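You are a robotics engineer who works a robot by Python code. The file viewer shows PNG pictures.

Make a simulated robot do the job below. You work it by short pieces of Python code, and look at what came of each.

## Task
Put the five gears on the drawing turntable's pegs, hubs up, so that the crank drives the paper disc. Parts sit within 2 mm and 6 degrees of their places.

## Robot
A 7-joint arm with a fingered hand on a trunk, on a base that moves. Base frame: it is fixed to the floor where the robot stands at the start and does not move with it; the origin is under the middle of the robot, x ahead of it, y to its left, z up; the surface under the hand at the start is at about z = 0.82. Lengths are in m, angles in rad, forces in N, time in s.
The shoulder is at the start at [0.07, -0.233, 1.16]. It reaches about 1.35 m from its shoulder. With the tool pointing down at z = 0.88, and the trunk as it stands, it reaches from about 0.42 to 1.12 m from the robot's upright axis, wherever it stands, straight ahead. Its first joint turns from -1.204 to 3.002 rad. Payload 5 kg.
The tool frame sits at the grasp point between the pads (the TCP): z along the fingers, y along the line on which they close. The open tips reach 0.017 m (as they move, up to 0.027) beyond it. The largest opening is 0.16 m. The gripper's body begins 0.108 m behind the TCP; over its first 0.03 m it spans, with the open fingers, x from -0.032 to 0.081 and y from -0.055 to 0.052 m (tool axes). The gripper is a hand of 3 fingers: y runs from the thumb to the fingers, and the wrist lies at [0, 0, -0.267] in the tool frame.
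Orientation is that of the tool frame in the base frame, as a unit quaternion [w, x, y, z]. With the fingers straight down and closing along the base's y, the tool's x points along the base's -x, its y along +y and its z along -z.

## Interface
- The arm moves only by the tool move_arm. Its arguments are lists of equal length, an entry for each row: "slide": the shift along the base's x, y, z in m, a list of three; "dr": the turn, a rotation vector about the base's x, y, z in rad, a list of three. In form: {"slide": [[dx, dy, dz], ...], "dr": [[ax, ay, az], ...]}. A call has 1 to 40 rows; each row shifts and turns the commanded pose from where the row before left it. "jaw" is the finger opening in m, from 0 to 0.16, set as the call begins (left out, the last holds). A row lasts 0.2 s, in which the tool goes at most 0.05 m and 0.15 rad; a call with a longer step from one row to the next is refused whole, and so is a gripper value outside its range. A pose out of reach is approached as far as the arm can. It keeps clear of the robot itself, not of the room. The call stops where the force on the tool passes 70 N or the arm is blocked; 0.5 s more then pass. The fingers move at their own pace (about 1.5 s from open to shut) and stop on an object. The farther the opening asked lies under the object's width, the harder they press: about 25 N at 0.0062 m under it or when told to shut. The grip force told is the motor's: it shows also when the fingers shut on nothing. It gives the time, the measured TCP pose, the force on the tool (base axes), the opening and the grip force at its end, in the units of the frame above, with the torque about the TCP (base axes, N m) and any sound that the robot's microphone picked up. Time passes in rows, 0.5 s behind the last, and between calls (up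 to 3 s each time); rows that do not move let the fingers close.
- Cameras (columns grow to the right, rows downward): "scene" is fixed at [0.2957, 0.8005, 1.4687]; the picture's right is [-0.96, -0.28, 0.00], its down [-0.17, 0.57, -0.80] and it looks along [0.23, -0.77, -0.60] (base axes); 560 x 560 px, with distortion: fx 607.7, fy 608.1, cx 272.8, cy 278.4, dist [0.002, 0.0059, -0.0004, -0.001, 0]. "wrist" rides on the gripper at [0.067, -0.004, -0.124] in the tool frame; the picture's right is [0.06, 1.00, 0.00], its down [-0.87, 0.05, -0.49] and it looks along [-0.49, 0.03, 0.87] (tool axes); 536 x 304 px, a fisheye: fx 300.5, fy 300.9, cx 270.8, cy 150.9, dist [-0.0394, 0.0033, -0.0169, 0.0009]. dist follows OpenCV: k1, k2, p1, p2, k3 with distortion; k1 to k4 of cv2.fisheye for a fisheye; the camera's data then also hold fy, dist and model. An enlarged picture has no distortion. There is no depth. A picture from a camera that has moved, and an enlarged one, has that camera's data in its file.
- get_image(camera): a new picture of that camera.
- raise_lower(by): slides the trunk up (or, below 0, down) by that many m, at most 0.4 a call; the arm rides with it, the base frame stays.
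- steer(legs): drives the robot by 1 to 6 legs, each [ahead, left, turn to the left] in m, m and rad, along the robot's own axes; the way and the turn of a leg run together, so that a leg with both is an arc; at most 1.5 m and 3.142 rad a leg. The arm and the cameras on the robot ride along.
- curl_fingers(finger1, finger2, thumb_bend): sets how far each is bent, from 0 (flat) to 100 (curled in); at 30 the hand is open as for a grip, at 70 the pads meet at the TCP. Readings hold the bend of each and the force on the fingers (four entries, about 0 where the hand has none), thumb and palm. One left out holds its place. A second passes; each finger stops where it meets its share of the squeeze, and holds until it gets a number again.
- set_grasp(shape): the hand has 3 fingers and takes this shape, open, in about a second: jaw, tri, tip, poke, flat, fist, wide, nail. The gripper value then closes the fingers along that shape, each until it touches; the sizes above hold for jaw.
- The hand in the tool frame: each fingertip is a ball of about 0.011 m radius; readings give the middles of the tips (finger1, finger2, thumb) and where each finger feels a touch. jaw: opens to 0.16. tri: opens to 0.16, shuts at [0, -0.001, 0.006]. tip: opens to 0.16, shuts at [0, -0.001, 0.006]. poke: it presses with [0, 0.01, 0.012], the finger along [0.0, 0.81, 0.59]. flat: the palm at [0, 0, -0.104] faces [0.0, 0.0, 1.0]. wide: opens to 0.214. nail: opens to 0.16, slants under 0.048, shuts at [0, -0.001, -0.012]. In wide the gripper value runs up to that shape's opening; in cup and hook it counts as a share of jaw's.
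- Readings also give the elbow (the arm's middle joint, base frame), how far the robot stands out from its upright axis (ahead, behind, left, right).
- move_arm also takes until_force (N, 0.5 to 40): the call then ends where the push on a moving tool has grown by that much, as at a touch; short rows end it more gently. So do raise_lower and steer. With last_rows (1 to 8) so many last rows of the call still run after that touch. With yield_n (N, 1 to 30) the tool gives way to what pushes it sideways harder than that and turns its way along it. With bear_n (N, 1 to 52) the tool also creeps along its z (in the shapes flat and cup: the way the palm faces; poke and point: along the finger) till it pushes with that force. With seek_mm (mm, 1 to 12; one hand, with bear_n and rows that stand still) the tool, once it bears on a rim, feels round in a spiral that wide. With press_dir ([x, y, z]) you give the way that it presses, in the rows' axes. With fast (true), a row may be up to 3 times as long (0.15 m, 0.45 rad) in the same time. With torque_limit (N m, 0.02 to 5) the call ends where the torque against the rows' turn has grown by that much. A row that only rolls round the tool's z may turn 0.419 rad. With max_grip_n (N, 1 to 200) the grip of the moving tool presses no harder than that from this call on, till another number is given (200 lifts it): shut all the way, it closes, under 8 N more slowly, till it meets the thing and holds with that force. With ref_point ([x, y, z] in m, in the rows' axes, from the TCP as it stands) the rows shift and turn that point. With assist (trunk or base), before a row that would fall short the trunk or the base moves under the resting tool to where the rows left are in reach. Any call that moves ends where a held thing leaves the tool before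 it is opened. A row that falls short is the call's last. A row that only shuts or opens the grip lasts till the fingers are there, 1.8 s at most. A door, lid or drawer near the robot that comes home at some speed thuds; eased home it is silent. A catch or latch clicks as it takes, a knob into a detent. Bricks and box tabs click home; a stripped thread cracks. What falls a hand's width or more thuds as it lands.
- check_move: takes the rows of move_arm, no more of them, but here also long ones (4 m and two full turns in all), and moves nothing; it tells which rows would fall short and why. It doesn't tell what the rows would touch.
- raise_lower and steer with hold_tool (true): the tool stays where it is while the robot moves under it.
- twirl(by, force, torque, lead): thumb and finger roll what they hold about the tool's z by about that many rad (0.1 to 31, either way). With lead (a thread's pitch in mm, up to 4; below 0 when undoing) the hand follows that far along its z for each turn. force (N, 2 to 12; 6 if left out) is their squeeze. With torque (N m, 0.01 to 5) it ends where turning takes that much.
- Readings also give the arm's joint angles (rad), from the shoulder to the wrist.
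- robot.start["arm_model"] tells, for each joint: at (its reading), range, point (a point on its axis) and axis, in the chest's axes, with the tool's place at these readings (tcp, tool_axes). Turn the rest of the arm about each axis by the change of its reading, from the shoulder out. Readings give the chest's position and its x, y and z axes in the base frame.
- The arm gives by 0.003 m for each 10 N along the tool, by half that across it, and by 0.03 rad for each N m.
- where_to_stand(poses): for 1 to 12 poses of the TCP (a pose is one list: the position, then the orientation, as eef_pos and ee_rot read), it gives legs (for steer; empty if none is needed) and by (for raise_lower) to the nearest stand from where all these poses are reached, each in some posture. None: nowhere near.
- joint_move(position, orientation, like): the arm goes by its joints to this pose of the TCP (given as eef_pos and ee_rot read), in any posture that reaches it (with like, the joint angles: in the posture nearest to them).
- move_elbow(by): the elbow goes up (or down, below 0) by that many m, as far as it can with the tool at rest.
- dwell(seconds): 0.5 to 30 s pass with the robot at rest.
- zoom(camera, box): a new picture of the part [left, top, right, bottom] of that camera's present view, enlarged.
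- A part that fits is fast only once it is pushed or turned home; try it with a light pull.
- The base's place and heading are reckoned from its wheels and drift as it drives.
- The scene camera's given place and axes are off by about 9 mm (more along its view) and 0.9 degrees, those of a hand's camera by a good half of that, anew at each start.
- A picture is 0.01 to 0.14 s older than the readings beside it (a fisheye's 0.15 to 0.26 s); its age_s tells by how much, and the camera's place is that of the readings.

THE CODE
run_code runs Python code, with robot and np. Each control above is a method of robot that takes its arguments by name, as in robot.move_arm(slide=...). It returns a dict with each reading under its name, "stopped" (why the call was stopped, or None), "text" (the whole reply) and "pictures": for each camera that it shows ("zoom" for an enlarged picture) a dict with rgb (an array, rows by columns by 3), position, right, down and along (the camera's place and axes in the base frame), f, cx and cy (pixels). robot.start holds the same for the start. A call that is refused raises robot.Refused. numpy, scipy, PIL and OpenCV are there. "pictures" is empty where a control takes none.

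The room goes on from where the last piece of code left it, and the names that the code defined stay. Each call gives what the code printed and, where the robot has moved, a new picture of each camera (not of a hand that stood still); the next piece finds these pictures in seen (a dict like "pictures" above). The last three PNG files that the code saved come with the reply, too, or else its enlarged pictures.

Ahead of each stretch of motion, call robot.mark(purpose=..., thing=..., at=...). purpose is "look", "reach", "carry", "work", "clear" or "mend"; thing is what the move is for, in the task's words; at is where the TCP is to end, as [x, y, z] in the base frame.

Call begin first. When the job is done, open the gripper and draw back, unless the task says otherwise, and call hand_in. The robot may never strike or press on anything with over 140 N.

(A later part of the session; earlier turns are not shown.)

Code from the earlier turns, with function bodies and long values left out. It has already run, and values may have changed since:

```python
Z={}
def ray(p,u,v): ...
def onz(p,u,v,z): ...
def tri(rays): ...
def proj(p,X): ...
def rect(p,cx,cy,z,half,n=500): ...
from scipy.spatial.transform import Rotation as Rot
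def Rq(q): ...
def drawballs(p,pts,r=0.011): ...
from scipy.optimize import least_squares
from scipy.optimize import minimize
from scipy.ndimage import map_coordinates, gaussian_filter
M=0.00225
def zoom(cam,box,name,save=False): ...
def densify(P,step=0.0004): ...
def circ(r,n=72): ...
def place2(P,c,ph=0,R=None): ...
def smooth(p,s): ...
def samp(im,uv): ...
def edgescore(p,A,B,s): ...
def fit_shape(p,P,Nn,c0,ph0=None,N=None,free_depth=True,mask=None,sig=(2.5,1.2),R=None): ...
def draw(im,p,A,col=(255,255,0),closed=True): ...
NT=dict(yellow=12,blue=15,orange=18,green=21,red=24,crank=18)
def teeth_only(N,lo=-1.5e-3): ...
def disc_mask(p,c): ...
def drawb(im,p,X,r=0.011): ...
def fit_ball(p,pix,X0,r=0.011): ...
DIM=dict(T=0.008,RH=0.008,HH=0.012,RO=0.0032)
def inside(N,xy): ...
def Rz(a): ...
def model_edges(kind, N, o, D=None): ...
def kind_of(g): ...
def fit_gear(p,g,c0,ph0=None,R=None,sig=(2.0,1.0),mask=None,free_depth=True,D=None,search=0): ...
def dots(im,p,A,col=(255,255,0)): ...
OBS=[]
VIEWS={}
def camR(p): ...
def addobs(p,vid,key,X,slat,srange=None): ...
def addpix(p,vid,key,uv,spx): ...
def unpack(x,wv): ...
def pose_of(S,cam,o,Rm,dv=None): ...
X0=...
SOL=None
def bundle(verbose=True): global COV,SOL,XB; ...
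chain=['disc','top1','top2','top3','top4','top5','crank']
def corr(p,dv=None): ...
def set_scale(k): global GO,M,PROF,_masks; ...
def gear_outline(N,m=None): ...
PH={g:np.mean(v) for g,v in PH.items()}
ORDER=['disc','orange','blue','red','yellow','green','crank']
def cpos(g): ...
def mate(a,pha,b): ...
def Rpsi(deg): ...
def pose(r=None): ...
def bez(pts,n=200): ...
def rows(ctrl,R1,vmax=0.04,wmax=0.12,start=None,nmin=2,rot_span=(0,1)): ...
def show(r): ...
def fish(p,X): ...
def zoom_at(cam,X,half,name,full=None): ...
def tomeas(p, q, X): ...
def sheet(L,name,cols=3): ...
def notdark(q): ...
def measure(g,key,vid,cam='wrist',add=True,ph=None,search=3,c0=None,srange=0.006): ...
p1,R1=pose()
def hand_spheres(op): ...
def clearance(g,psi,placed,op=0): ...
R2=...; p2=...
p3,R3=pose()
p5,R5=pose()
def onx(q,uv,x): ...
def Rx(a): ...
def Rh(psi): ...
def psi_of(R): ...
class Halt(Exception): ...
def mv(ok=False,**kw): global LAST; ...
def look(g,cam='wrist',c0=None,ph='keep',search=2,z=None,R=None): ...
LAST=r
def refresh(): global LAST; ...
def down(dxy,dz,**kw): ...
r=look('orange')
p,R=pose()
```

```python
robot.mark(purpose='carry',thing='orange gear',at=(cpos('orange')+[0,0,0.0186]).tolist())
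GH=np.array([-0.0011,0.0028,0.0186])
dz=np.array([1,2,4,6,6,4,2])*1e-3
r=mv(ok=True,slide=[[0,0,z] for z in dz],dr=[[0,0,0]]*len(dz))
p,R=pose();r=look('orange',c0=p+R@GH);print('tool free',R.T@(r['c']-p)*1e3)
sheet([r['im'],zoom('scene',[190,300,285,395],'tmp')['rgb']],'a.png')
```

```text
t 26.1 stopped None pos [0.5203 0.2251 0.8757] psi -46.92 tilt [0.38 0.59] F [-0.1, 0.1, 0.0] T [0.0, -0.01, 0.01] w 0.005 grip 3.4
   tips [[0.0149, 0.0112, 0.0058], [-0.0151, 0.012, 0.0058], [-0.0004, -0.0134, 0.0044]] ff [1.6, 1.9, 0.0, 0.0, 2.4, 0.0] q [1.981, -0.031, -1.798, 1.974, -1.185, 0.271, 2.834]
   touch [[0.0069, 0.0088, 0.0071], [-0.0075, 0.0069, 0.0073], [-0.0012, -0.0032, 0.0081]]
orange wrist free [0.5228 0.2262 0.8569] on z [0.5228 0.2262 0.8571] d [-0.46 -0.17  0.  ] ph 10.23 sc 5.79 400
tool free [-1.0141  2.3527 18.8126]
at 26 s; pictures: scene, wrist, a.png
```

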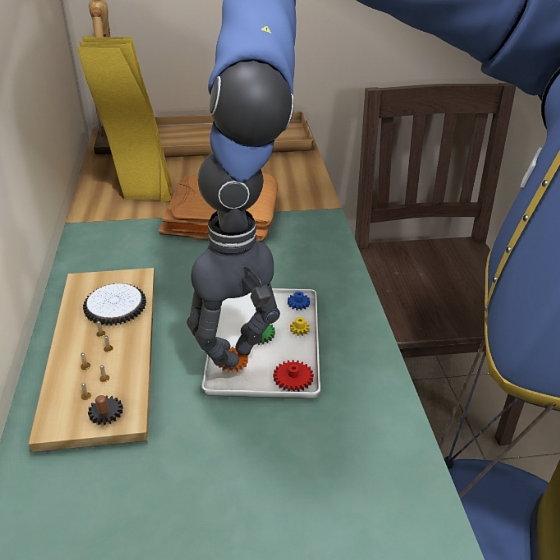

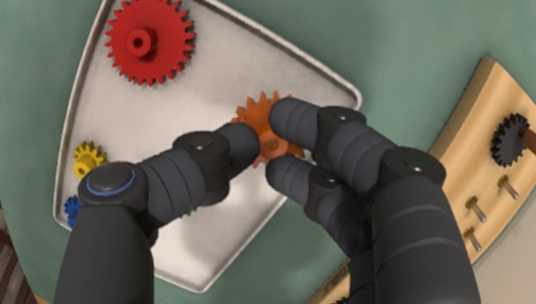

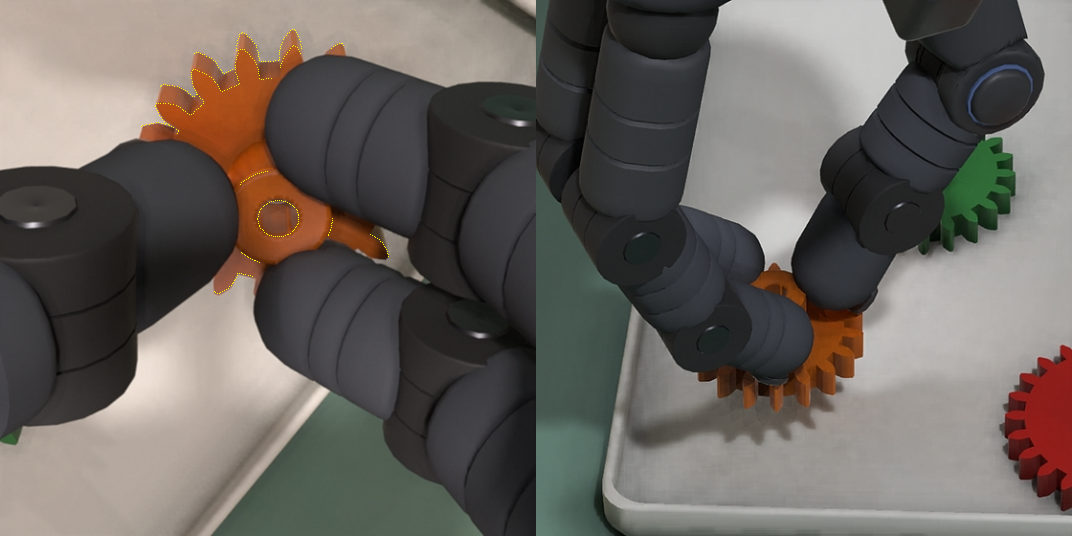

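```python
GH=np.array([-0.001,0.0024,0.0188])
Rg=Rpsi(-52.5)@Rx(np.radians(-0.4));tg=cpos('orange')-Rg@GH;hov=tg+[0,0,0.031]
p,_=pose()
r=mv(**rows([p+[0.02,0,0.05],hov+[-0.03,0,0.035],hov],Rg,vmax=0.032));print(pose()[0]-hov)
sheet([zoom('wrist',[190,0,400,200],'tmp')['rgb'],zoom('scene',[55,270,150,365],'tmp')['rgb']],'a.png')
```

```text
t 29.0 stopped None pos [0.7425 0.2203 0.8981] psi -52.62 tilt [ 0.15 -0.2 ] F [0.5, 0.5, 0.3] T [-0.02, -0.04, -0.01] w 0.005 grip 3.7
   tips [[0.0149, 0.0112, 0.0058], [-0.0151, 0.012, 0.0058], [-0.0004, -0.0134, 0.0044]] ff [1.7, 1.9, 0.0, 0.0, 2.4, 0.0] q [1.988, -0.051, -1.946, 1.492, -1.21, 0.438, 2.463]
   touch [[0.0075, 0.0089, 0.0069], [-0.0076, 0.0063, 0.0069], [-0.0016, -0.0021, 0.007]]
[0.0008 0.001  0.0002]
at 29 s; pictures: scene, wrist, a.png
```

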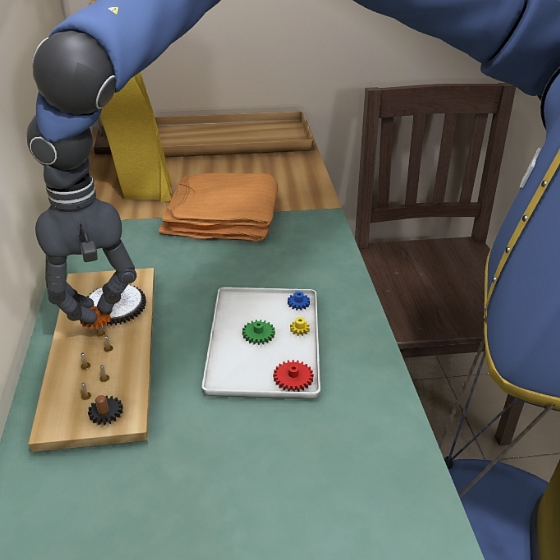

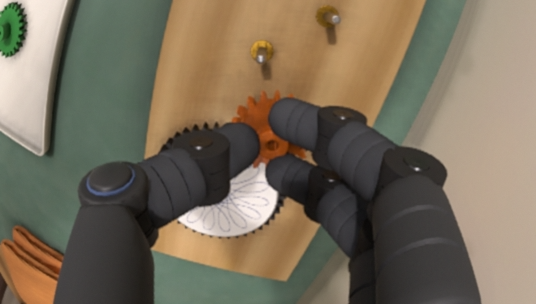

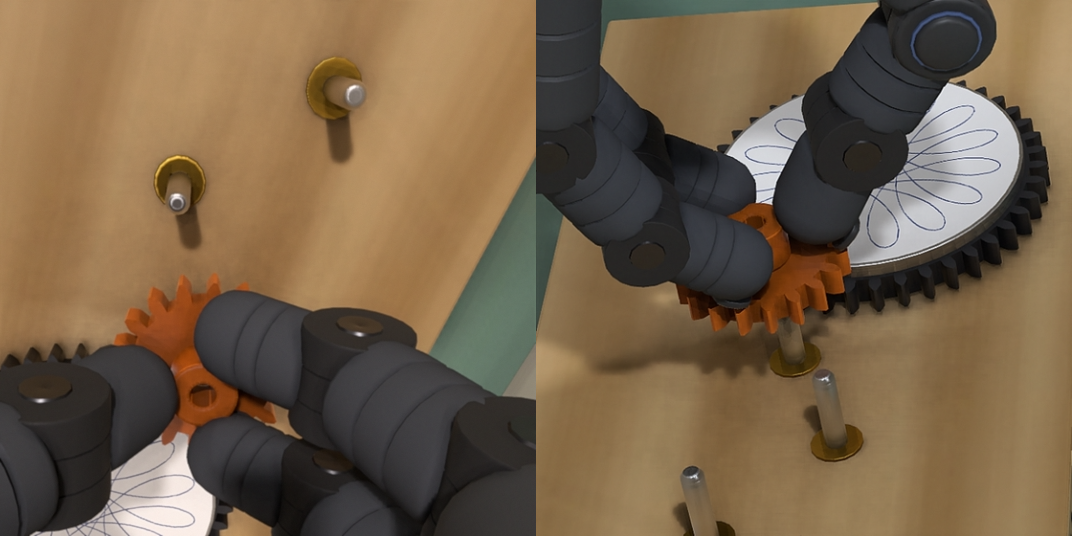

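```python
P=SOL['P']
ims=[]
for i in(2,3):
    p=zoom_at('wrist',(P[f'top{i}']+P[f'base{i}'])/2,0.012,f'pg{i}');q=corr(p);im=p['rgb'].copy()
    draw(im,q,place2(circ(0.0066)[0],P[f'base{i}']));draw(im,q,place2(circ(0.0018)[0],P[f'top{i}']),(255,0,0));ims.append(im)
p=zoom_at('wrist',P['disc'],0.055,'dk');q=corr(p);im=p['rgb'].copy();draw(im,q,place2(gear_outline(42),P['disc'],PH['disc']));ims.append(im)
pp,R=pose()
for cam in('wrist','scene'):
    r=look('orange',cam,c0=pp+R@GH,ph=np.radians(4.5));ims.append(r['im']);print('tool',R.T@(r['c']-pp)*1e3,'to peg',(cpos('orange')-r['c'])*1e3,(cpos('orange')-r['cz'])*1e3)
q=r['q'];im=r['p']['rgb'].copy()
for i in(1,2,3):
    draw(im,q,place2(circ(0.0066)[0],P[f'base{i}']));draw(im,q,place2(circ(0.0018)[0],P[f'top{i}']),(255,0,0))
ims.append(im);sheet(ims,'a.png')
```

```text
orange wrist free [0.7469 0.2205 0.8778] on z [0.7464 0.2211 0.8793] d [1.3  0.18 0.  ] ph 4.02 sc 4.48 407
tool [-2.3956  3.6001 20.3186] to peg [ -2.5954  -0.4508 -29.6718] [ -2.0924  -1.0196 -31.1841]
orange scene free [0.7466 0.2218 0.8782] on z [0.7457 0.2229 0.8793] d [0.65 2.   0.  ] ph 3.09 sc 5.22 370
tool [-1.2248  4.1188 19.9423] to peg [ -2.2956  -1.6974 -30.0428] [ -1.4381  -2.8335 -31.1841]
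at 29 s; pictures: a.png
```

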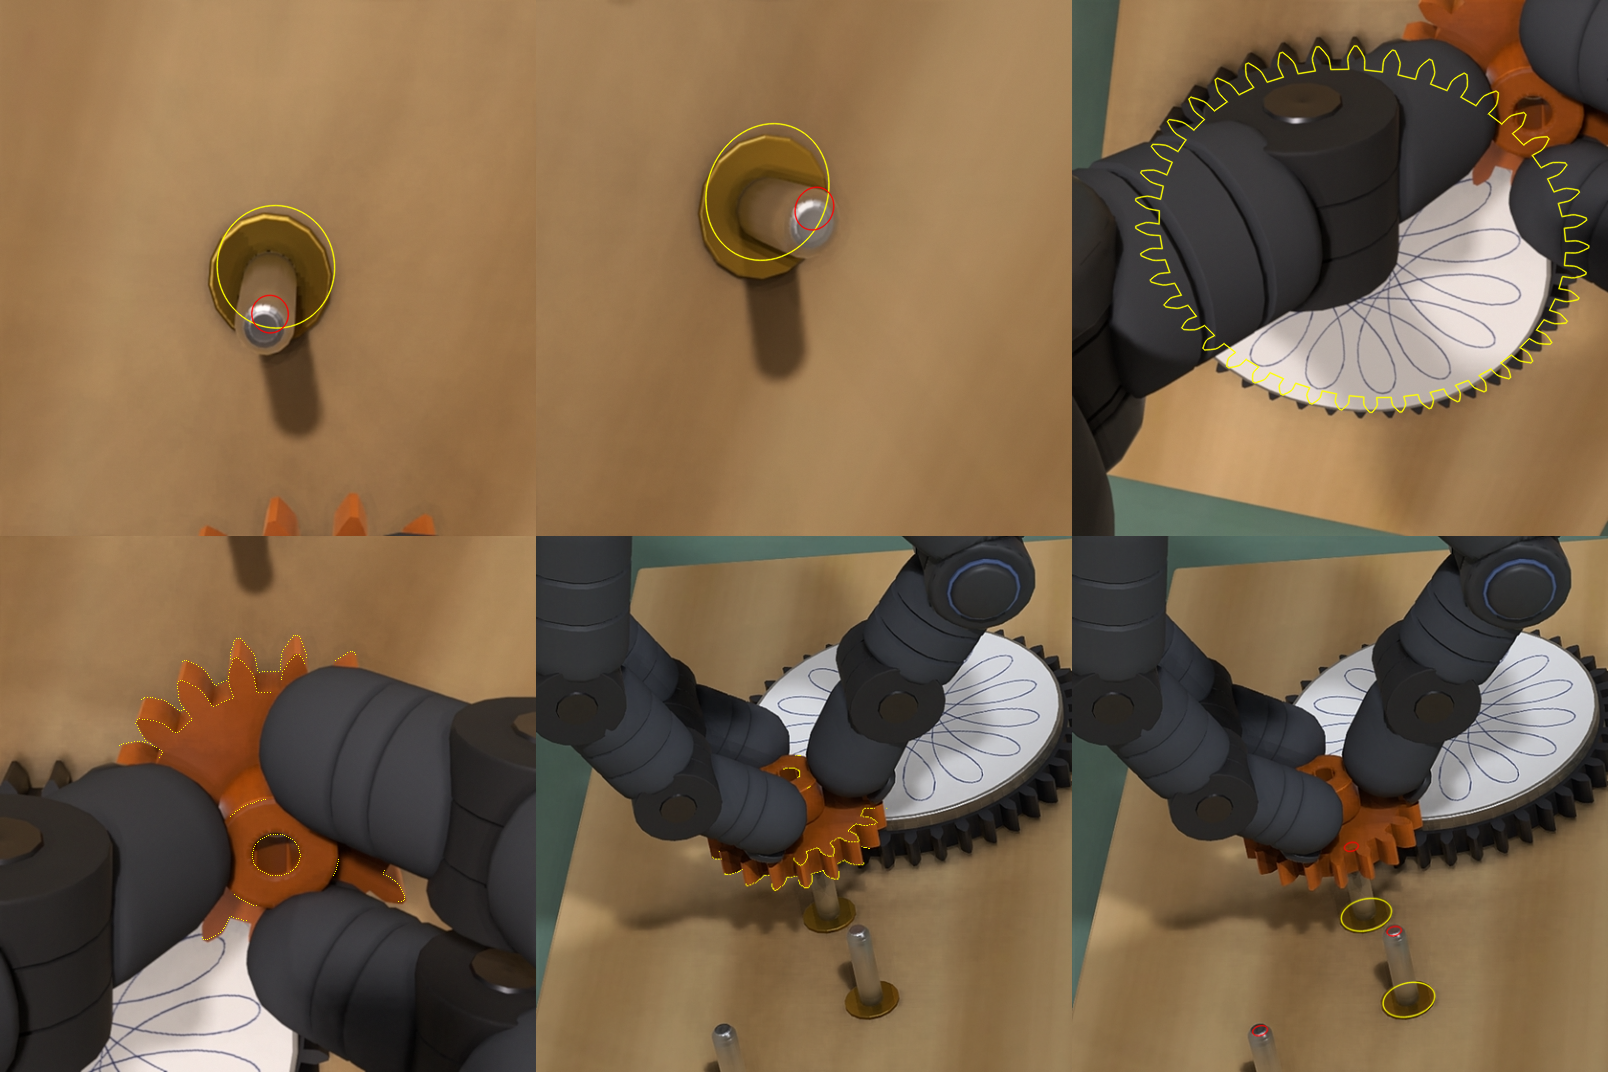

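```python
def fit_circle_px(q,c0,r,mask=None,search=2.5,sig=(2.5,1.3)):
    Pc,U=circ(r,90);best=None
    def f(x,s):
        c=c0+np.r_[x*1e-3,0];A=place2(Pc,c);e=edgescore(q,A,place2(Pc+U*2e-4,c),s)
        return -(e*(mask(A,c) if mask else 1)).mean()
    g=np.arange(-search,search+.01,0.25);x=np.array(min((f(np.array([i,j]),sig[0]),i,j) for i in g for j in g)[1:])
    for s in sig: rr=minimize(f,x,args=(s,),method='Nelder-Mead',options=dict(initial_simplex=np.vstack([x,x+np.eye(2)*0.15]),xatol=3e-3,fatol=1e-4));x=rr.x
    return c0+np.r_[x*1e-3,0],-rr.fun
def peg_fit(i,cam='wrist',shift=np.zeros(3)):
    P=SOL['P'];b=P[f'base{i}']+shift;H=P[f'top{i}'][2]-P[f'base{i}'][2]
    p=zoom_at(cam,b+[0,0,H/2],0.016,'tmp');q=corr(p);o=q['position']
    def mk(A,c):
        v=np.ones(len(A),bool)
        for z in np.linspace(0,H,25): v&=np.linalg.norm((A+(o-A)*(z/(o[2]-A[:,2]))[:,None]-c)[:,:2],axis=1)>0.0033
        return v*1.0
    cb,sb=fit_circle_px(q,b,RW,mk);ct,s2=fit_circle_px(q,cb+[0,0,H],RT,search=0.5,sig=(1.5,1.2))
    im=p['rgb'].copy();dots(im,q,place2(circ(RW,90)[0],cb));dots(im,q,place2(circ(RT,24)[0],ct),(255,0,0))
    print('peg',i,((cb-P[f'base{i}'])*1e3).round(2),((ct-P[f'top{i}'])*1e3).round(2),round(sb,2),round(s2,2))
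    return dict(q=q,p=p,base=cb,top=ct,im=im)
RW,RT=0.0066,0.0015
pg={i:peg_fit(i) for i in(2,3)}
p=Z['dk'];q=corr(p)
im0=smooth(q,2);woody=lambda A:(np.linalg.norm(proj(q,A)-[230,170],axis=1)>0)
def dmask(A):
    uv=proj(q,A);return ((uv[:,1]<75)&(uv[:,0]>120)&(uv[:,0]<295)&(uv[:,1]<75-(uv[:,0]-120)*0.1))|((uv[:,1]>335)&(uv[:,0]>150))
rd=fit_gear(q,'disc',P['disc'],PH['disc'],mask=dmask,search=2,sig=(2,1.2,1));print((rd['c']-P['disc'])*1e3,np.degrees(rd['ph']),rd['sc'])
im=p['rgb'].copy();dots(im,q,rd['pts']);sheet([pg[2]['im'],pg[3]['im'],im],'a.png')
def campose(obs,q,sp=2.0,sr=3.0):
    # obs: (point seen under q, true point, lateral sigma mm, range sigma rel or None) -> rigid map from q's world to the board's
    o=q['position'];piv=o+q['along']*0.14
    def T(x): dR=Rot.from_rotvec(x[3:]*1e-3).as_matrix();return dR,piv-dR@piv+x[:3]*1e-3
    def f(x):
        dR,t=T(x);o2=dR@o+t;r=[x[:3]/sp,x[3:]/sr]
        for A,Bt,sl,srg in obs:
            d=dR@(A-o);L=np.linalg.norm(d);v=Bt-o2;r.append(np.cross(d/L,v)*1e3/sl)
            if srg: r.append([(np.linalg.norm(v)/L-1)/srg])
        return np.concatenate(r)
    s=least_squares(f,np.zeros(6));print('cam shift',s.x.round(2),'cost',round(s.cost,2));return T(s.x)
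def moved(q,T):
    q=dict(q);q['position']=T[0]@q['position']+T[1]
    for k in('right','down','along'): q[k]=T[0]@q[k]
    return q
obs=[(pg[i][k],P[f'{k}{i}'],0.15,None) for i in pg for k in('base','top')]+[(rd['c'],P['disc'],0.15,0.004)]
TW=campose(obs,q)
def fit6(qs,g,c0,ph0,tilt0=(0,0),sig=(2,1.2,1.0),fixtilt=False,w=None):
    N=NT[g];rp=N*M/2;mk=[notdark(q) for q in qs];w=w or [1]*len(qs)
    def ps(x): return c0+x[:3]*1e-3,Rot.from_rotvec([0,0,0] if fixtilt else [x[4]*0.04,x[5]*0.04,0]).as_matrix()@Rz(ph0+x[3]*0.001/rp)
    x=np.r_[0,0,0,0,np.array(tilt0)/0.04]
    for s in sig:
        c,Rg=ps(x);E=[]
        for q,m in zip(qs,mk):
            A,Nr=model_edges('gear',N,Rg.T@(q['position']-c));k=m(A@Rg.T+c);E.append((A[k],Nr[k]))
        def f(x):
            c,Rg=ps(x);return -sum(wi*edgescore(q,A@Rg.T+c,(A+Nr*2e-4)@Rg.T+c,s).mean() for q,(A,Nr),wi in zip(qs,E,w))
        for _ in range(2):
            r=minimize(f,x,method='Nelder-Mead',options=dict(initial_simplex=np.vstack([x,x+np.eye(6)*0.25]),xatol=3e-3,fatol=1e-4,maxfev=3000));x=r.x
    c,Rg=ps(x);ims=[]
    for q,(A,Nr) in zip(qs,E): im=q['rgb'].copy();dots(im,q,A@Rg.T+c);ims.append(im)
    ph=ph0+x[3]*0.001/rp;print('fit6',c,'ph',np.degrees(ph).round(2),'axis lean deg',np.degrees(Rg[:2,2]).round(2),'sc',round(-r.fun,2))
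    return dict(c=c,R=Rg,ph=ph,ims=ims,sc=-r.fun)
pp,R=pose();c0=np.array([0.7462,0.2215,0.8785])
qw=moved(corr(zoom_at('wrist',c0,0.03,'gw')),TW);qs=corr(zoom_at('scene',c0,0.03,'gs'))
a=fit6([qw],'orange',c0,np.radians(4));b=fit6([qs],'orange',c0,np.radians(4));c=fit6([qw,qs],'orange',c0,np.radians(4))
for r in(a,b,c): print((cpos('orange')-r['c'])*1e3,'tool',R.T@(TW[0].T@(r['c']-TW[1])-pp)*1e3)
sheet(a['ims']+b['ims']+c['ims'],'b.png',2)
```

```text
peg 2 [ 0.55 -1.29  0.  ] [ 0.56 -1.69  0.  ] 5.29 5.62
peg 3 [ 0.62 -1.86  0.  ] [ 0.15 -0.89  0.  ] 3.9 5.2
[-0.9285 -1.682   1.4262] 7.168921534901681 7.086443884035971
cam shift [ 0.11  1.4  -1.03  3.44  1.24  7.29] cost 26.43
fit6 [0.747  0.2221 0.877 ] ph 4.66 axis lean deg [-1.53  0.47] sc 4.75
fit6 [0.7475 0.221  0.8774] ph 4.3 axis lean deg [-1.82  0.91] sc 5.27
fit6 [0.7464 0.2227 0.879 ] ph 4.59 axis lean deg [-1.66  0.31] sc 9.37
[ -2.7579  -1.9937 -28.8889] tool [-2.3944  3.6875 20.0668]
[ -3.2474  -0.8949 -29.3291] tool [-3.563   3.4013 19.6275]
[ -2.1368  -2.6106 -30.8394] tool [-1.5282  3.5769 18.1154]
at 29 s; pictures: a.png, b.png
```

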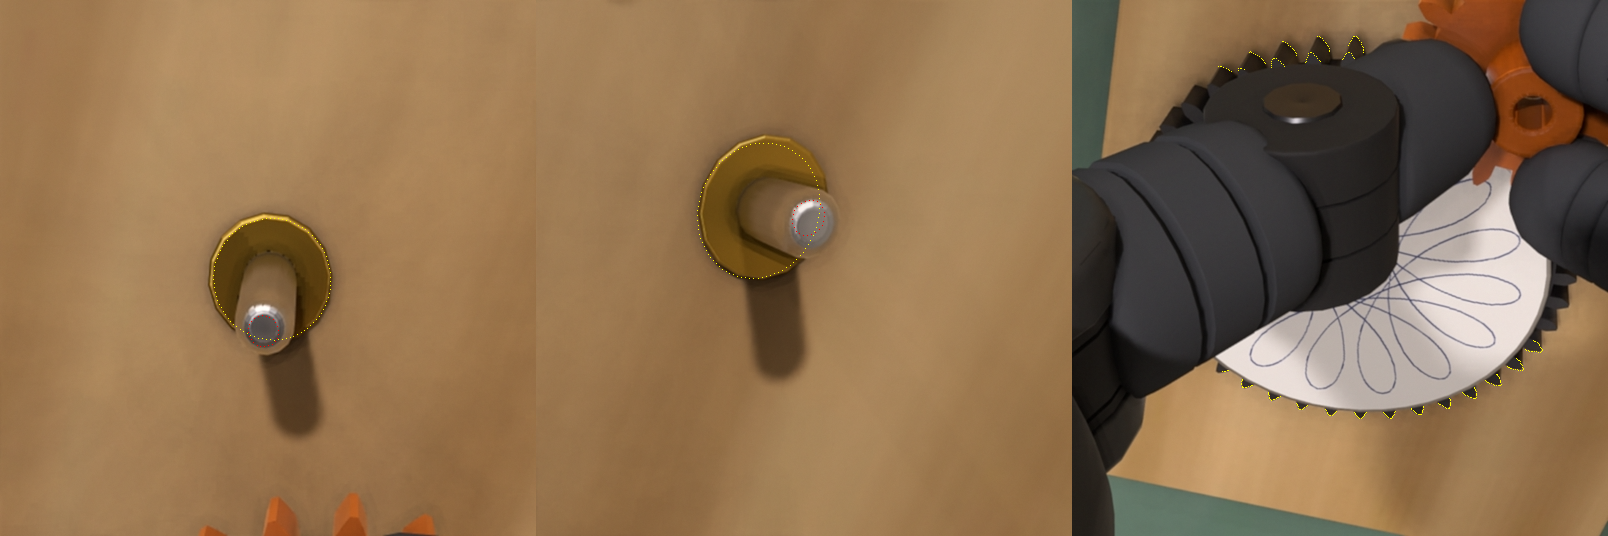

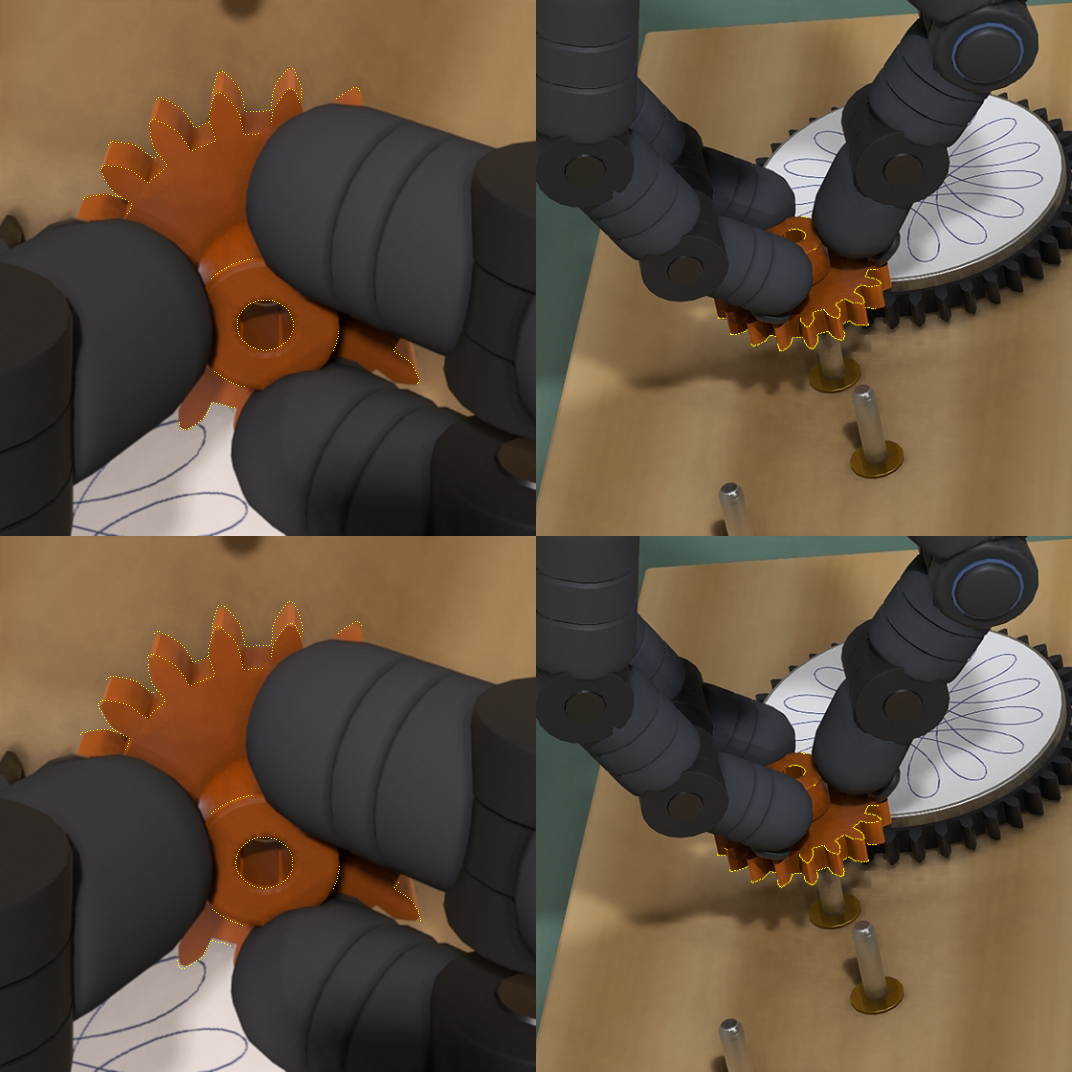

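```python
for nm,(pq,Rq_) in dict(gw=(pp,R),W1_hand=(p1,R1),W2_orange=(p2,R2),W3_orange=(p3,R3),W5_hand=(p5,R5)).items():
    print(nm,Rq_.T@(Z[nm]['position']-pq)*1e3,Rq_.T@Z[nm]['along'],Rq_.T@Z[nm]['right'])
print(seen['wrist']['position'],Z['gw']['position'],LAST['pictures']['wrist']['position'] if LAST['pictures'] else None)
def chroma(q,s):
    k=('ch',s)
    if k not in q:
        im=q['rgb'].astype(float);q[k]=gaussian_filter((im[...,2]+5)/(im[...,0]+5),s)
    return q[k]
def fit_circle2(q,c0,r,sign,mask=None,search=2.5,sig=(2.5,1.3),free_r=True):
    Pc,U=circ(1.0,90)
    def f(x,s):
        c=c0+np.r_[x[:2]*1e-3,0];rr=r+(x[2]*1e-3 if free_r else 0);A=place2(Pc*rr,c);a=proj(q,A);n=proj(q,place2(Pc*(rr+2e-4),c))-a;n/=np.linalg.norm(n,axis=1,keepdims=True)
        im=chroma(q,s);g=lambda uv:map_coordinates(im,[uv[:,1],uv[:,0]],order=1,mode='nearest')
        e=np.clip(sign*(g(a+n*s)-g(a-n*s)),-0.2,0.2)
        return -(e*(mask(A,c) if mask else 1)).mean()
    g=np.arange(-search,search+.01,0.25);x=np.array(min((f(np.array([i,j,0]),sig[0]),i,j,0) for i in g for j in g)[1:])
    for s in sig: rr=minimize(f,x,args=(s,),method='Nelder-Mead',options=dict(initial_simplex=np.vstack([x,x+np.eye(3)*0.15]),xatol=3e-3,fatol=1e-5));x=rr.x
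    return c0+np.r_[x[:2]*1e-3,0],r+(x[2]*1e-3 if free_r else 0),-rr.fun
def peg_fit(i,cam='wrist',shift=np.zeros(3),search=3):
    P=SOL['P'];b=P[f'base{i}']+shift;H=P[f'top{i}'][2]-P[f'base{i}'][2]
    p=zoom_at(cam,b+[0,0,H/2],0.016,'tmp');q=corr(p);o=q['position']
    def mk(A,c):
        v=np.ones(len(A),bool)
        for z in np.linspace(0,H,25): v&=np.linalg.norm((A+(o-A)*(z/(o[2]-A[:,2]))[:,None]-c)[:,:2],axis=1)>0.0033
        return v*1.0
    cb,rb,sb=fit_circle2(q,b-[0,0,0.0004],0.0068,1,mk,search=search);cb=cb+[0,0,0.0004]
    ct,rt,s2=fit_circle2(q,cb+[0,0,H-0.0005],0.0021,-1,search=0.75,sig=(2,1.3));ct=ct+[0,0,0.0005]
    im=p['rgb'].copy();dots(im,q,place2(circ(rb,90)[0],cb-[0,0,0.0004]));dots(im,q,place2(circ(rt,24)[0],ct-[0,0,0.0005]),(255,0,0))
    print('peg',i,((cb-P[f'base{i}'])*1e3).round(2),((ct-P[f'top{i}'])*1e3).round(2),'r',round(rb*1e3,2),round(rt*1e3,2),round(sb,3),round(s2,3))
    return dict(q=q,p=p,base=cb,top=ct,im=im)
pg={i:peg_fit(i) for i in(2,3)};sg={i:peg_fit(i,'scene',search=1) for i in(2,3,4,5)}
sheet([v['im'] for v in list(pg.values())+list(sg.values())],'a.png')
```

```text
gw [  65.6081   -4.5706 -124.2947] [-0.4897  0.0296  0.8714] [0.0607 0.9982 0.0001]
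W1_hand [  67.6062   -4.4546 -126.4513] [-0.4889  0.0317  0.8719] [ 0.0639  0.998  -0.0004]
W2_orange [  66.145    -4.8932 -125.942 ] [-0.4897  0.0311  0.8714] [ 0.0627  0.998  -0.0004]
W3_orange [  66.8784   -4.5919 -124.4   ] [-0.49    0.0306  0.8712] [ 0.0611  0.9981 -0.0007]
W5_hand [  67.6507   -2.665  -125.209 ] [-0.4914  0.0302  0.8704] [ 0.0591  0.9982 -0.0013]
[0.6987 0.2701 1.0221] [0.6987 0.2701 1.0221] None
peg 2 [ 0.32 -1.41  0.  ] [ 0.32 -1.33  0.  ] r 7.04 2.05 0.138 0.146
peg 3 [ 0.84 -1.28  0.  ] [ 0.87 -1.01  0.  ] r 7.1 2.07 0.11 0.145
peg 2 [0.18 0.02 0.  ] [-1.17  0.57  0.  ] r 7.11 1.12 0.164 0.1
peg 3 [0.15 0.17 0.  ] [ 0.43 -0.22  0.  ] r 7.1 2.13 0.163 0.138
peg 4 [0.16 0.04 0.  ] [ 0.29 -0.25  0.  ] r 7.11 2.18 0.167 0.127
peg 5 [0.17 0.02 0.  ] [ 0.42 -0.27  0.  ] r 7.07 2.22 0.165 0.137
at 29 s; pictures: a.png
```

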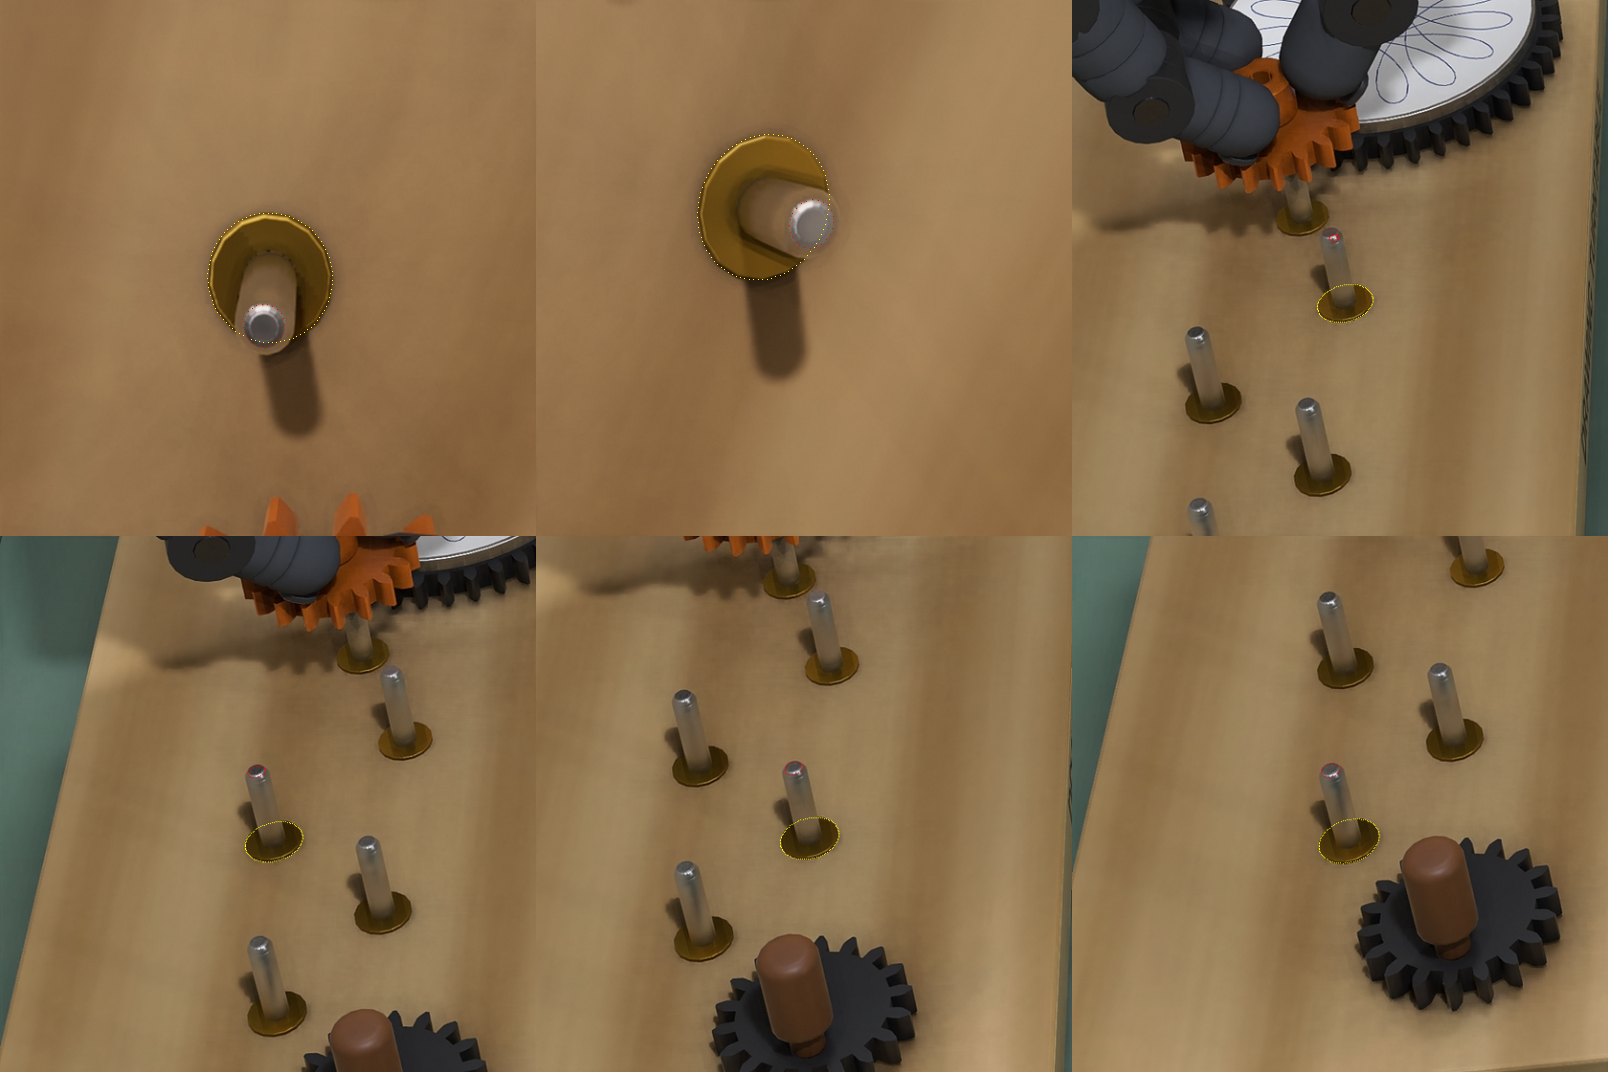

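```python
for i in sg: addobs(sg[i]['p'],'S',f'base{i}',tomeas(sg[i]['p'],sg[i]['q'],sg[i]['base']),0.00012)
# start pictures again, with the colour fit
def peg_fit_on(p,i,top=True):
    P=SOL['P'];q=corr(p);b=P[f'base{i}'];H=P[f'top{i}'][2]-b[2];o=q['position']
    def mk(A,c):
        v=np.ones(len(A),bool)
        for z in np.linspace(0,H,25): v&=np.linalg.norm((A+(o-A)*(z/(o[2]-A[:,2]))[:,None]-c)[:,:2],axis=1)>0.0033
        return v*1.0
    cb,rb,sb=fit_circle2(q,b-[0,0,0.0004],0.007,1,mk,search=1,sig=(1.5,1.0));cb=cb+[0,0,0.0004]
    print(i,((cb-b)*1e3).round(2),round(rb*1e3,2));return tomeas(p,q,cb)
addobs(Z['s_pegs'],'S','base1',peg_fit_on(Z['s_pegs'],1),0.00012)
for i in range(1,6): addobs(Z['w_pegs'],'W0',f'base{i}',peg_fit_on(Z['w_pegs'],i),0.00012)
for i in pg:
    for k in('base','top'): addobs(pg[i]['p'],'W6',f'{k}{i}',tomeas(pg[i]['p'],pg[i]['q'],pg[i][k]),0.0001)
addobs(Z['dk'],'W6','disc',tomeas(Z['dk'],corr(Z['dk']),rd['c']),0.0002,0.005)
import inspect
def bundle(verbose=True):
    global SOL,XB,COV
    wv=[v for v in VIEWS if VIEWS[v][0]=='wrist']
    def res(x,detail=False):
        S=unpack(x,wv);r=[x[0:2]/5,x[2:3]/12,x[3:6]/9,x[6:8]/3,x[8:9]/4.5,x[9:12]/5.5,x[12:13]/4]
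        r.append(np.array([(S['zg']-S['zb']-DIM['T']*S['k'])/0.0003]))
        for v in wv: r.append(S['dv'][v]/np.array([.8,.8,.8,2.5,2.5,4]))
        PS={v:pose_of(S,*VIEWS[v],S['dv'].get(v)) for v in VIEWS};det=[]
        for ob in OBS:
            o,Rm=PS[ob['vid']];v=Rm.T@(S['P'][ob['key']]-o);L=np.linalg.norm(v);e=(v/L-ob['d'])
            r.append(e/ob['sl']);er=0
            if ob['sr']: er=L/(ob['L']*S['k'])-1;r.append(np.array([er/ob['sr']]))
            det.append((ob['vid'],ob['key'],np.round(e[:2]*L*1e3,2),round(er*100,2)))
        return det if detail else np.concatenate(r)
    r=least_squares(res,np.r_[X0,np.zeros(6*len(wv))],loss='soft_l1',f_scale=2.0)
    SOL=unpack(r.x,wv);XB=r.x;COV=np.linalg.inv(r.jac.T@r.jac);sd=np.sqrt(np.diag(COV))
    print('cost',round(r.cost,1),'scene',SOL['scene'].round(1),'wrist',SOL['wrist'].round(1),'k',round(SOL['k'],4),'z',r.x[13:17].round(1))
    for k in['top1','top2','top3','top4','top5','crank','disc']: print(' ',k,SOL['P'][k])
    print({k:v.round(1) for k,v in SOL['dv'].items()})
    if verbose:
        for d in res(r.x,True):
            if d[0] in verbose: print('  ',*d)
bundle(('W6',))
P=SOL['P']
for a,b in zip(chain,chain[1:]):
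    d=(P[b]-P[a])[:2];print(a,b,round(np.linalg.norm(d)*1e3,2),'teeth sum',round(np.linalg.norm(d)*2/M/SOL['k'],2))
qw=corr(Z['gw'],SOL['dv']['W6']);qs=corr(Z['gs'])
a=fit6([qw],'orange',c0,np.radians(4.5),(-0.008,-0.028));b=fit6([qs],'orange',c0,np.radians(4.5),(-0.008,-0.028));c=fit6([qw,qs],'orange',c0,np.radians(4.5),(-0.008,-0.028))
for r in(a,b,c): print((cpos('orange')-r['c'])*1e3)
for n in('s_disc','w_disc'):
    r=fit_gear(corr(Z[n],SOL['dv']['W0'] if n[0]=='w' else None),'disc',P['disc'],PH['disc']);print(np.degrees(r['ph']))
r=fit_gear(corr(Z['dk'],SOL['dv']['W6']),'disc',P['disc'],PH['disc'],mask=lambda A:dmask(A),sig=(2,1.2,1));print(np.degrees(r['ph']),r['c']-P['disc'])
```

```text
1 [ 0.32 -0.14  0.  ] 7.12
1 [ 0.31 -0.17  0.  ] 6.95
2 [ 0.4  -0.03  0.  ] 6.97
3 [ 0.42 -0.04  0.  ] 6.93
4 [ 0.5  -0.04  0.  ] 6.88
5 [ 0.53 -0.07  0.  ] 6.9
cost 22.1 scene [ -5.9   4.2 -23.6  -5.8   6.   -4. ] wrist [ 2.7 -3.1  0.4  1.4  2.1 -0.4] k 0.9983 z [840.7 864.7 848.9 831.3]
  top1 [0.7436 0.2197 0.8647]
  top2 [0.7166 0.2462 0.8647]
  top3 [0.7308 0.2887 0.8647]
  top4 [0.6921 0.3031 0.8647]
  top5 [0.7002 0.3401 0.8647]
  crank [0.6595 0.3587 0.8489]
  disc [0.7551 0.1519 0.8489]
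{'W0': array([-0.4, -0.6,  0.6, -0.1, -0.3, -1.1]), 'W1': array([ 0.7, -0.2, -1.2, -1. ,  0.5, -2.5]), 'W2': array([-0.2,  0.2,  0.6,  0.3, -0.4, -1.3]), 'W3': array([ 0.7, -0.5,  0.4, -0.1, -0.1, -0.1]), 'W6': array([-0.3,  0.9, -0.7,  1.3,  0.1,  7.1])}
   W6 base2 [-0.  0.] 0
   W6 top2 [0.02 0.  ] 0
   W6 base3 [ 0.04 -0.06] 0
   W6 top3 [-0.08  0.04] 0
   W6 disc [0.08 0.  ] -0.12
disc top1 68.78 teeth sum 59.79
top1 top2 37.85 teeth sum 32.9
top2 top3 44.8 teeth sum 38.94
top3 top4 41.26 teeth sum 35.87
top4 top5 37.86 teeth sum 32.91
top5 crank 44.7 teeth sum 38.86
fit6 [0.7464 0.2215 0.8771] ph 4.71 axis lean deg [-1.63  0.45] sc 4.75
fit6 [0.7485 0.2183 0.8756] ph 4.23 axis lean deg [-1.88  1.06] sc 5.27
fit6 [0.7457 0.2222 0.8793] ph 4.52 axis lean deg [-1.87  0.44] sc 9.28
[ -2.7355  -1.8641 -28.2668]
[ -4.8611   1.3497 -26.7314]
[ -2.0685  -2.5372 -30.4743]
7.699270734677097
7.734656933184007
7.642475726457523 [ 0.0001 -0.0005 -0.0006]
at 29 s; pictures: none, as the robot has not moved
```

```python
PH['disc']=np.radians(7.7);PH['crank']=np.radians(13.6)
print('want',np.degrees(mate('disc',PH['disc'],'orange')))
ph=PH['crank']
for a_,b_ in zip(ORDER[::-1],ORDER[::-1][1:-1]): ph=mate(a_,ph,b_)
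print('from crank',np.degrees(ph))
pp,R=pose()
d=np.array([-0.00225,-0.00235,-0.004]);w=np.radians([0.45,1.75,0.0])
r=mv(slide=[(d*k).tolist() for k in(.35,.4,.25)],dr=[(w*k).tolist() for k in(.35,.4,.25)],ref_point=(R@GH).tolist())
def board_view(pegs,extra=(),shift=np.zeros(3)):
    P=SOL['P'];pg={i:peg_fit(i,shift=shift) for i in pegs}
    obs=[(pg[i][k],P[f'{k}{i}'],0.12,None) for i in pg for k in('base','top')]+list(extra)
    return campose(obs,pg[pegs[0]]['q'],sp=1.5,sr=np.array([3,3,6])),[v['im'] for v in pg.values()]
def held(g,T,c0,ph0,tilt0=(0,0),scene=True):
    qw=moved(corr(zoom_at('wrist',c0,NT[g]*M/2+0.009,'gw')),T);qs=corr(zoom_at('scene',c0,0.03,'gs'))
    a=fit6([qw],g,c0,ph0,tilt0,sig=(4,2,1.2,1));print('  wrist only: to seat',((cpos(g)-a['c'])*1e3).round(2))
    if not scene: return a
    t=(-a['R'][1,2],a['R'][0,2]);c=fit6([qw,qs],g,a['c'],a['ph'],t,sig=(3,2,1.2,1));print('  both: to seat',((cpos(g)-c['c'])*1e3).round(2));c['w']=a
    return c
set_scale(0.997)
T,ims=board_view([2,3])
r=held('orange',T,np.r_[cpos('orange')[:2],0.8747],np.radians(4.5));sheet(ims+r['ims'],'a.png',2)
```

```text
want 3.9860817426871313
from crank 3.4001357156032563
t 30.2 stopped None pos [0.7419 0.2178 0.8935] psi -52.47 tilt [-1.49  0.09] F [0.5, 0.6, -0.3] T [-0.01, -0.01, 0.01] w 0.005 grip 3.8
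   tips [[0.0149, 0.0112, 0.0058], [-0.0151, 0.012, 0.0058], [-0.0004, -0.0134, 0.0044]] ff [1.6, 1.9, 0.1, 0.0, 2.4, 0.0] q [1.976, -0.044, -1.946, 1.482, -1.211, 0.459, 2.447]
   touch [[0.0072, 0.0092, 0.0075], [-0.008, 0.0061, 0.007], [-0.0008, -0.0034, 0.0073]]
peg 2 [ 0.92 -0.27  0.  ] [ 0.87 -0.46  0.  ] r 6.98 2.03 0.137 0.148
peg 3 [ 0.89 -0.24  0.  ] [ 0.89 -0.24  0.  ] r 7.06 2.06 0.113 0.147
cam shift [-0.85  0.32 -0.39 -1.03  0.46 -0.83] cost 0.79
fit6 [0.7441 0.2198 0.8733] ph 4.48 axis lean deg [0.05 0.09] sc 4.73
  wrist only: to seat [ -0.44  -0.1  -24.45]
fit6 [0.7435 0.2204 0.8751] ph 4.48 axis lean deg [0.24 0.21] sc 8.89
  both: to seat [  0.17  -0.68 -26.24]
at 30 s; pictures: scene, wrist, a.png
```

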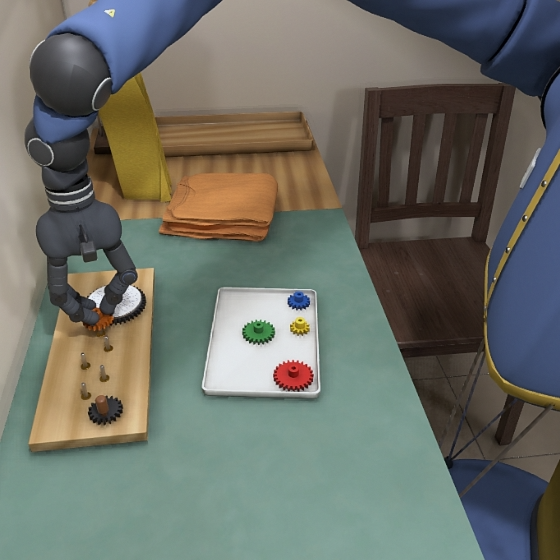

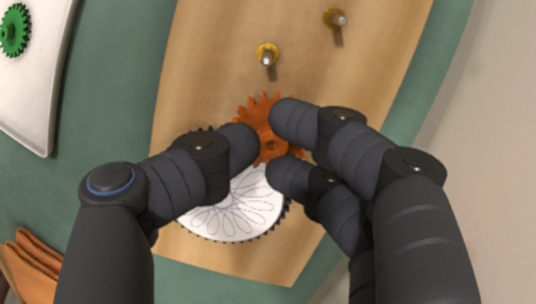

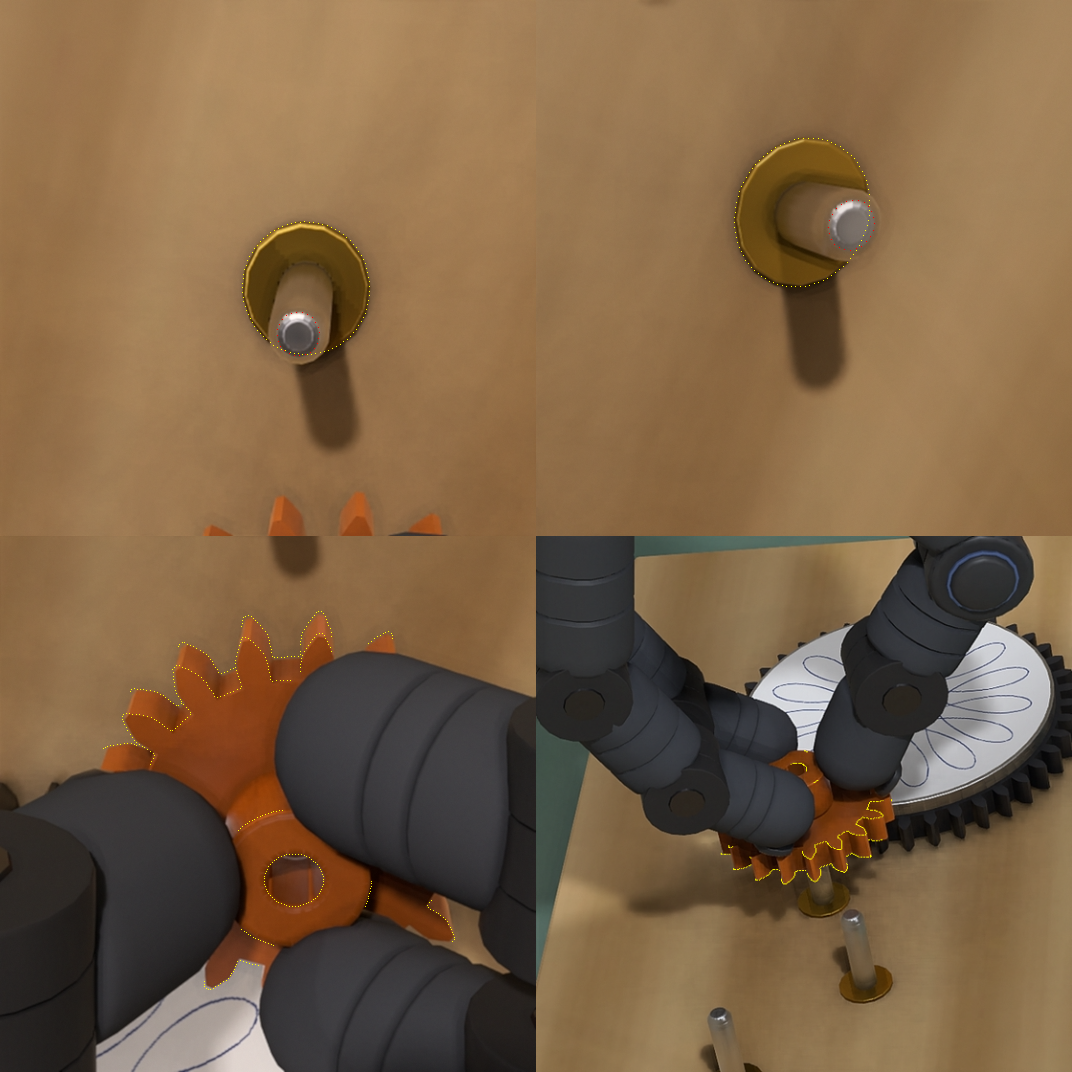

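```python
pp,R=pose()
dz=np.array([0.4,1,1,1.2,1.6,2.4,3,3,2.2,1.5,1.5,1.8,1.8,1.5,1,0.7,0.5,0.5])*1e-3;print(dz.sum())
sl=[[0,0,-z] for z in dz];sl[0][0]=-0.00005;sl[0][1]=-0.00045
dr=[[0,0,0] for z in dz];dr[0]=[0,0,np.radians(-0.55)]
r=mv(ok=True,slide=sl,dr=dr,ref_point=(R@GH).tolist(),until_force=2.5)
dzm=pose()[0][2]-pp[2];print(dzm)
T,ims=board_view([2,3])
r=held('orange',T,np.r_[cpos('orange')[:2],0.8745+dzm],np.radians(4.0));sheet(ims+r['ims'],'a.png',2)
```

```text
0.0266
t 32.6 stopped stopped in row 10: the force on the tool changed by as much as was asked; the commanded pose now lies on the row's line, as far along as the tool got pos [0.7415 0.218  0.8809] psi -52.99 tilt [-1.79  0.77] F [0.1, 0.7, -1.1] T [-0.03, 0.0, -0.02] w 0.0051 grip 3.7
   tips [[0.0149, 0.0112, 0.0058], [-0.0151, 0.012, 0.0058], [0.0005, -0.0114, 0.004]] ff [2.4, 1.8, 0.0, 0.0, 2.0, 0.0] q [1.965, -0.04, -1.957, 1.491, -1.189, 0.452, 2.463]
   touch [[0.007, 0.0092, 0.008], [-0.0079, 0.0071, 0.007], [-0.0015, -0.0018, 0.0071]]
-0.012599999999999945
peg 2 [0.94 0.08 0.  ] [ 0.87 -0.06  0.  ] r 6.96 2.03 0.138 0.152
peg 3 [0.94 0.04 0.  ] [0.91 0.09 0.  ] r 7.06 2.05 0.113 0.143
cam shift [-0.87 -0.03 -0.19 -0.46  0.67  0.01] cost 0.58
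fit6 [0.7438 0.2194 0.8609] ph 4.23 axis lean deg [ 0.37 -3.  ] sc 4.68
  wrist only: to seat [ -0.19   0.27 -12.06]
fit6 [0.7436 0.2197 0.8619] ph 4.2 axis lean deg [ 0.46 -3.12] sc 9.41
  both: to seat [  0.05  -0.04 -13.  ]
at 33 s; pictures: scene, wrist, a.png
```

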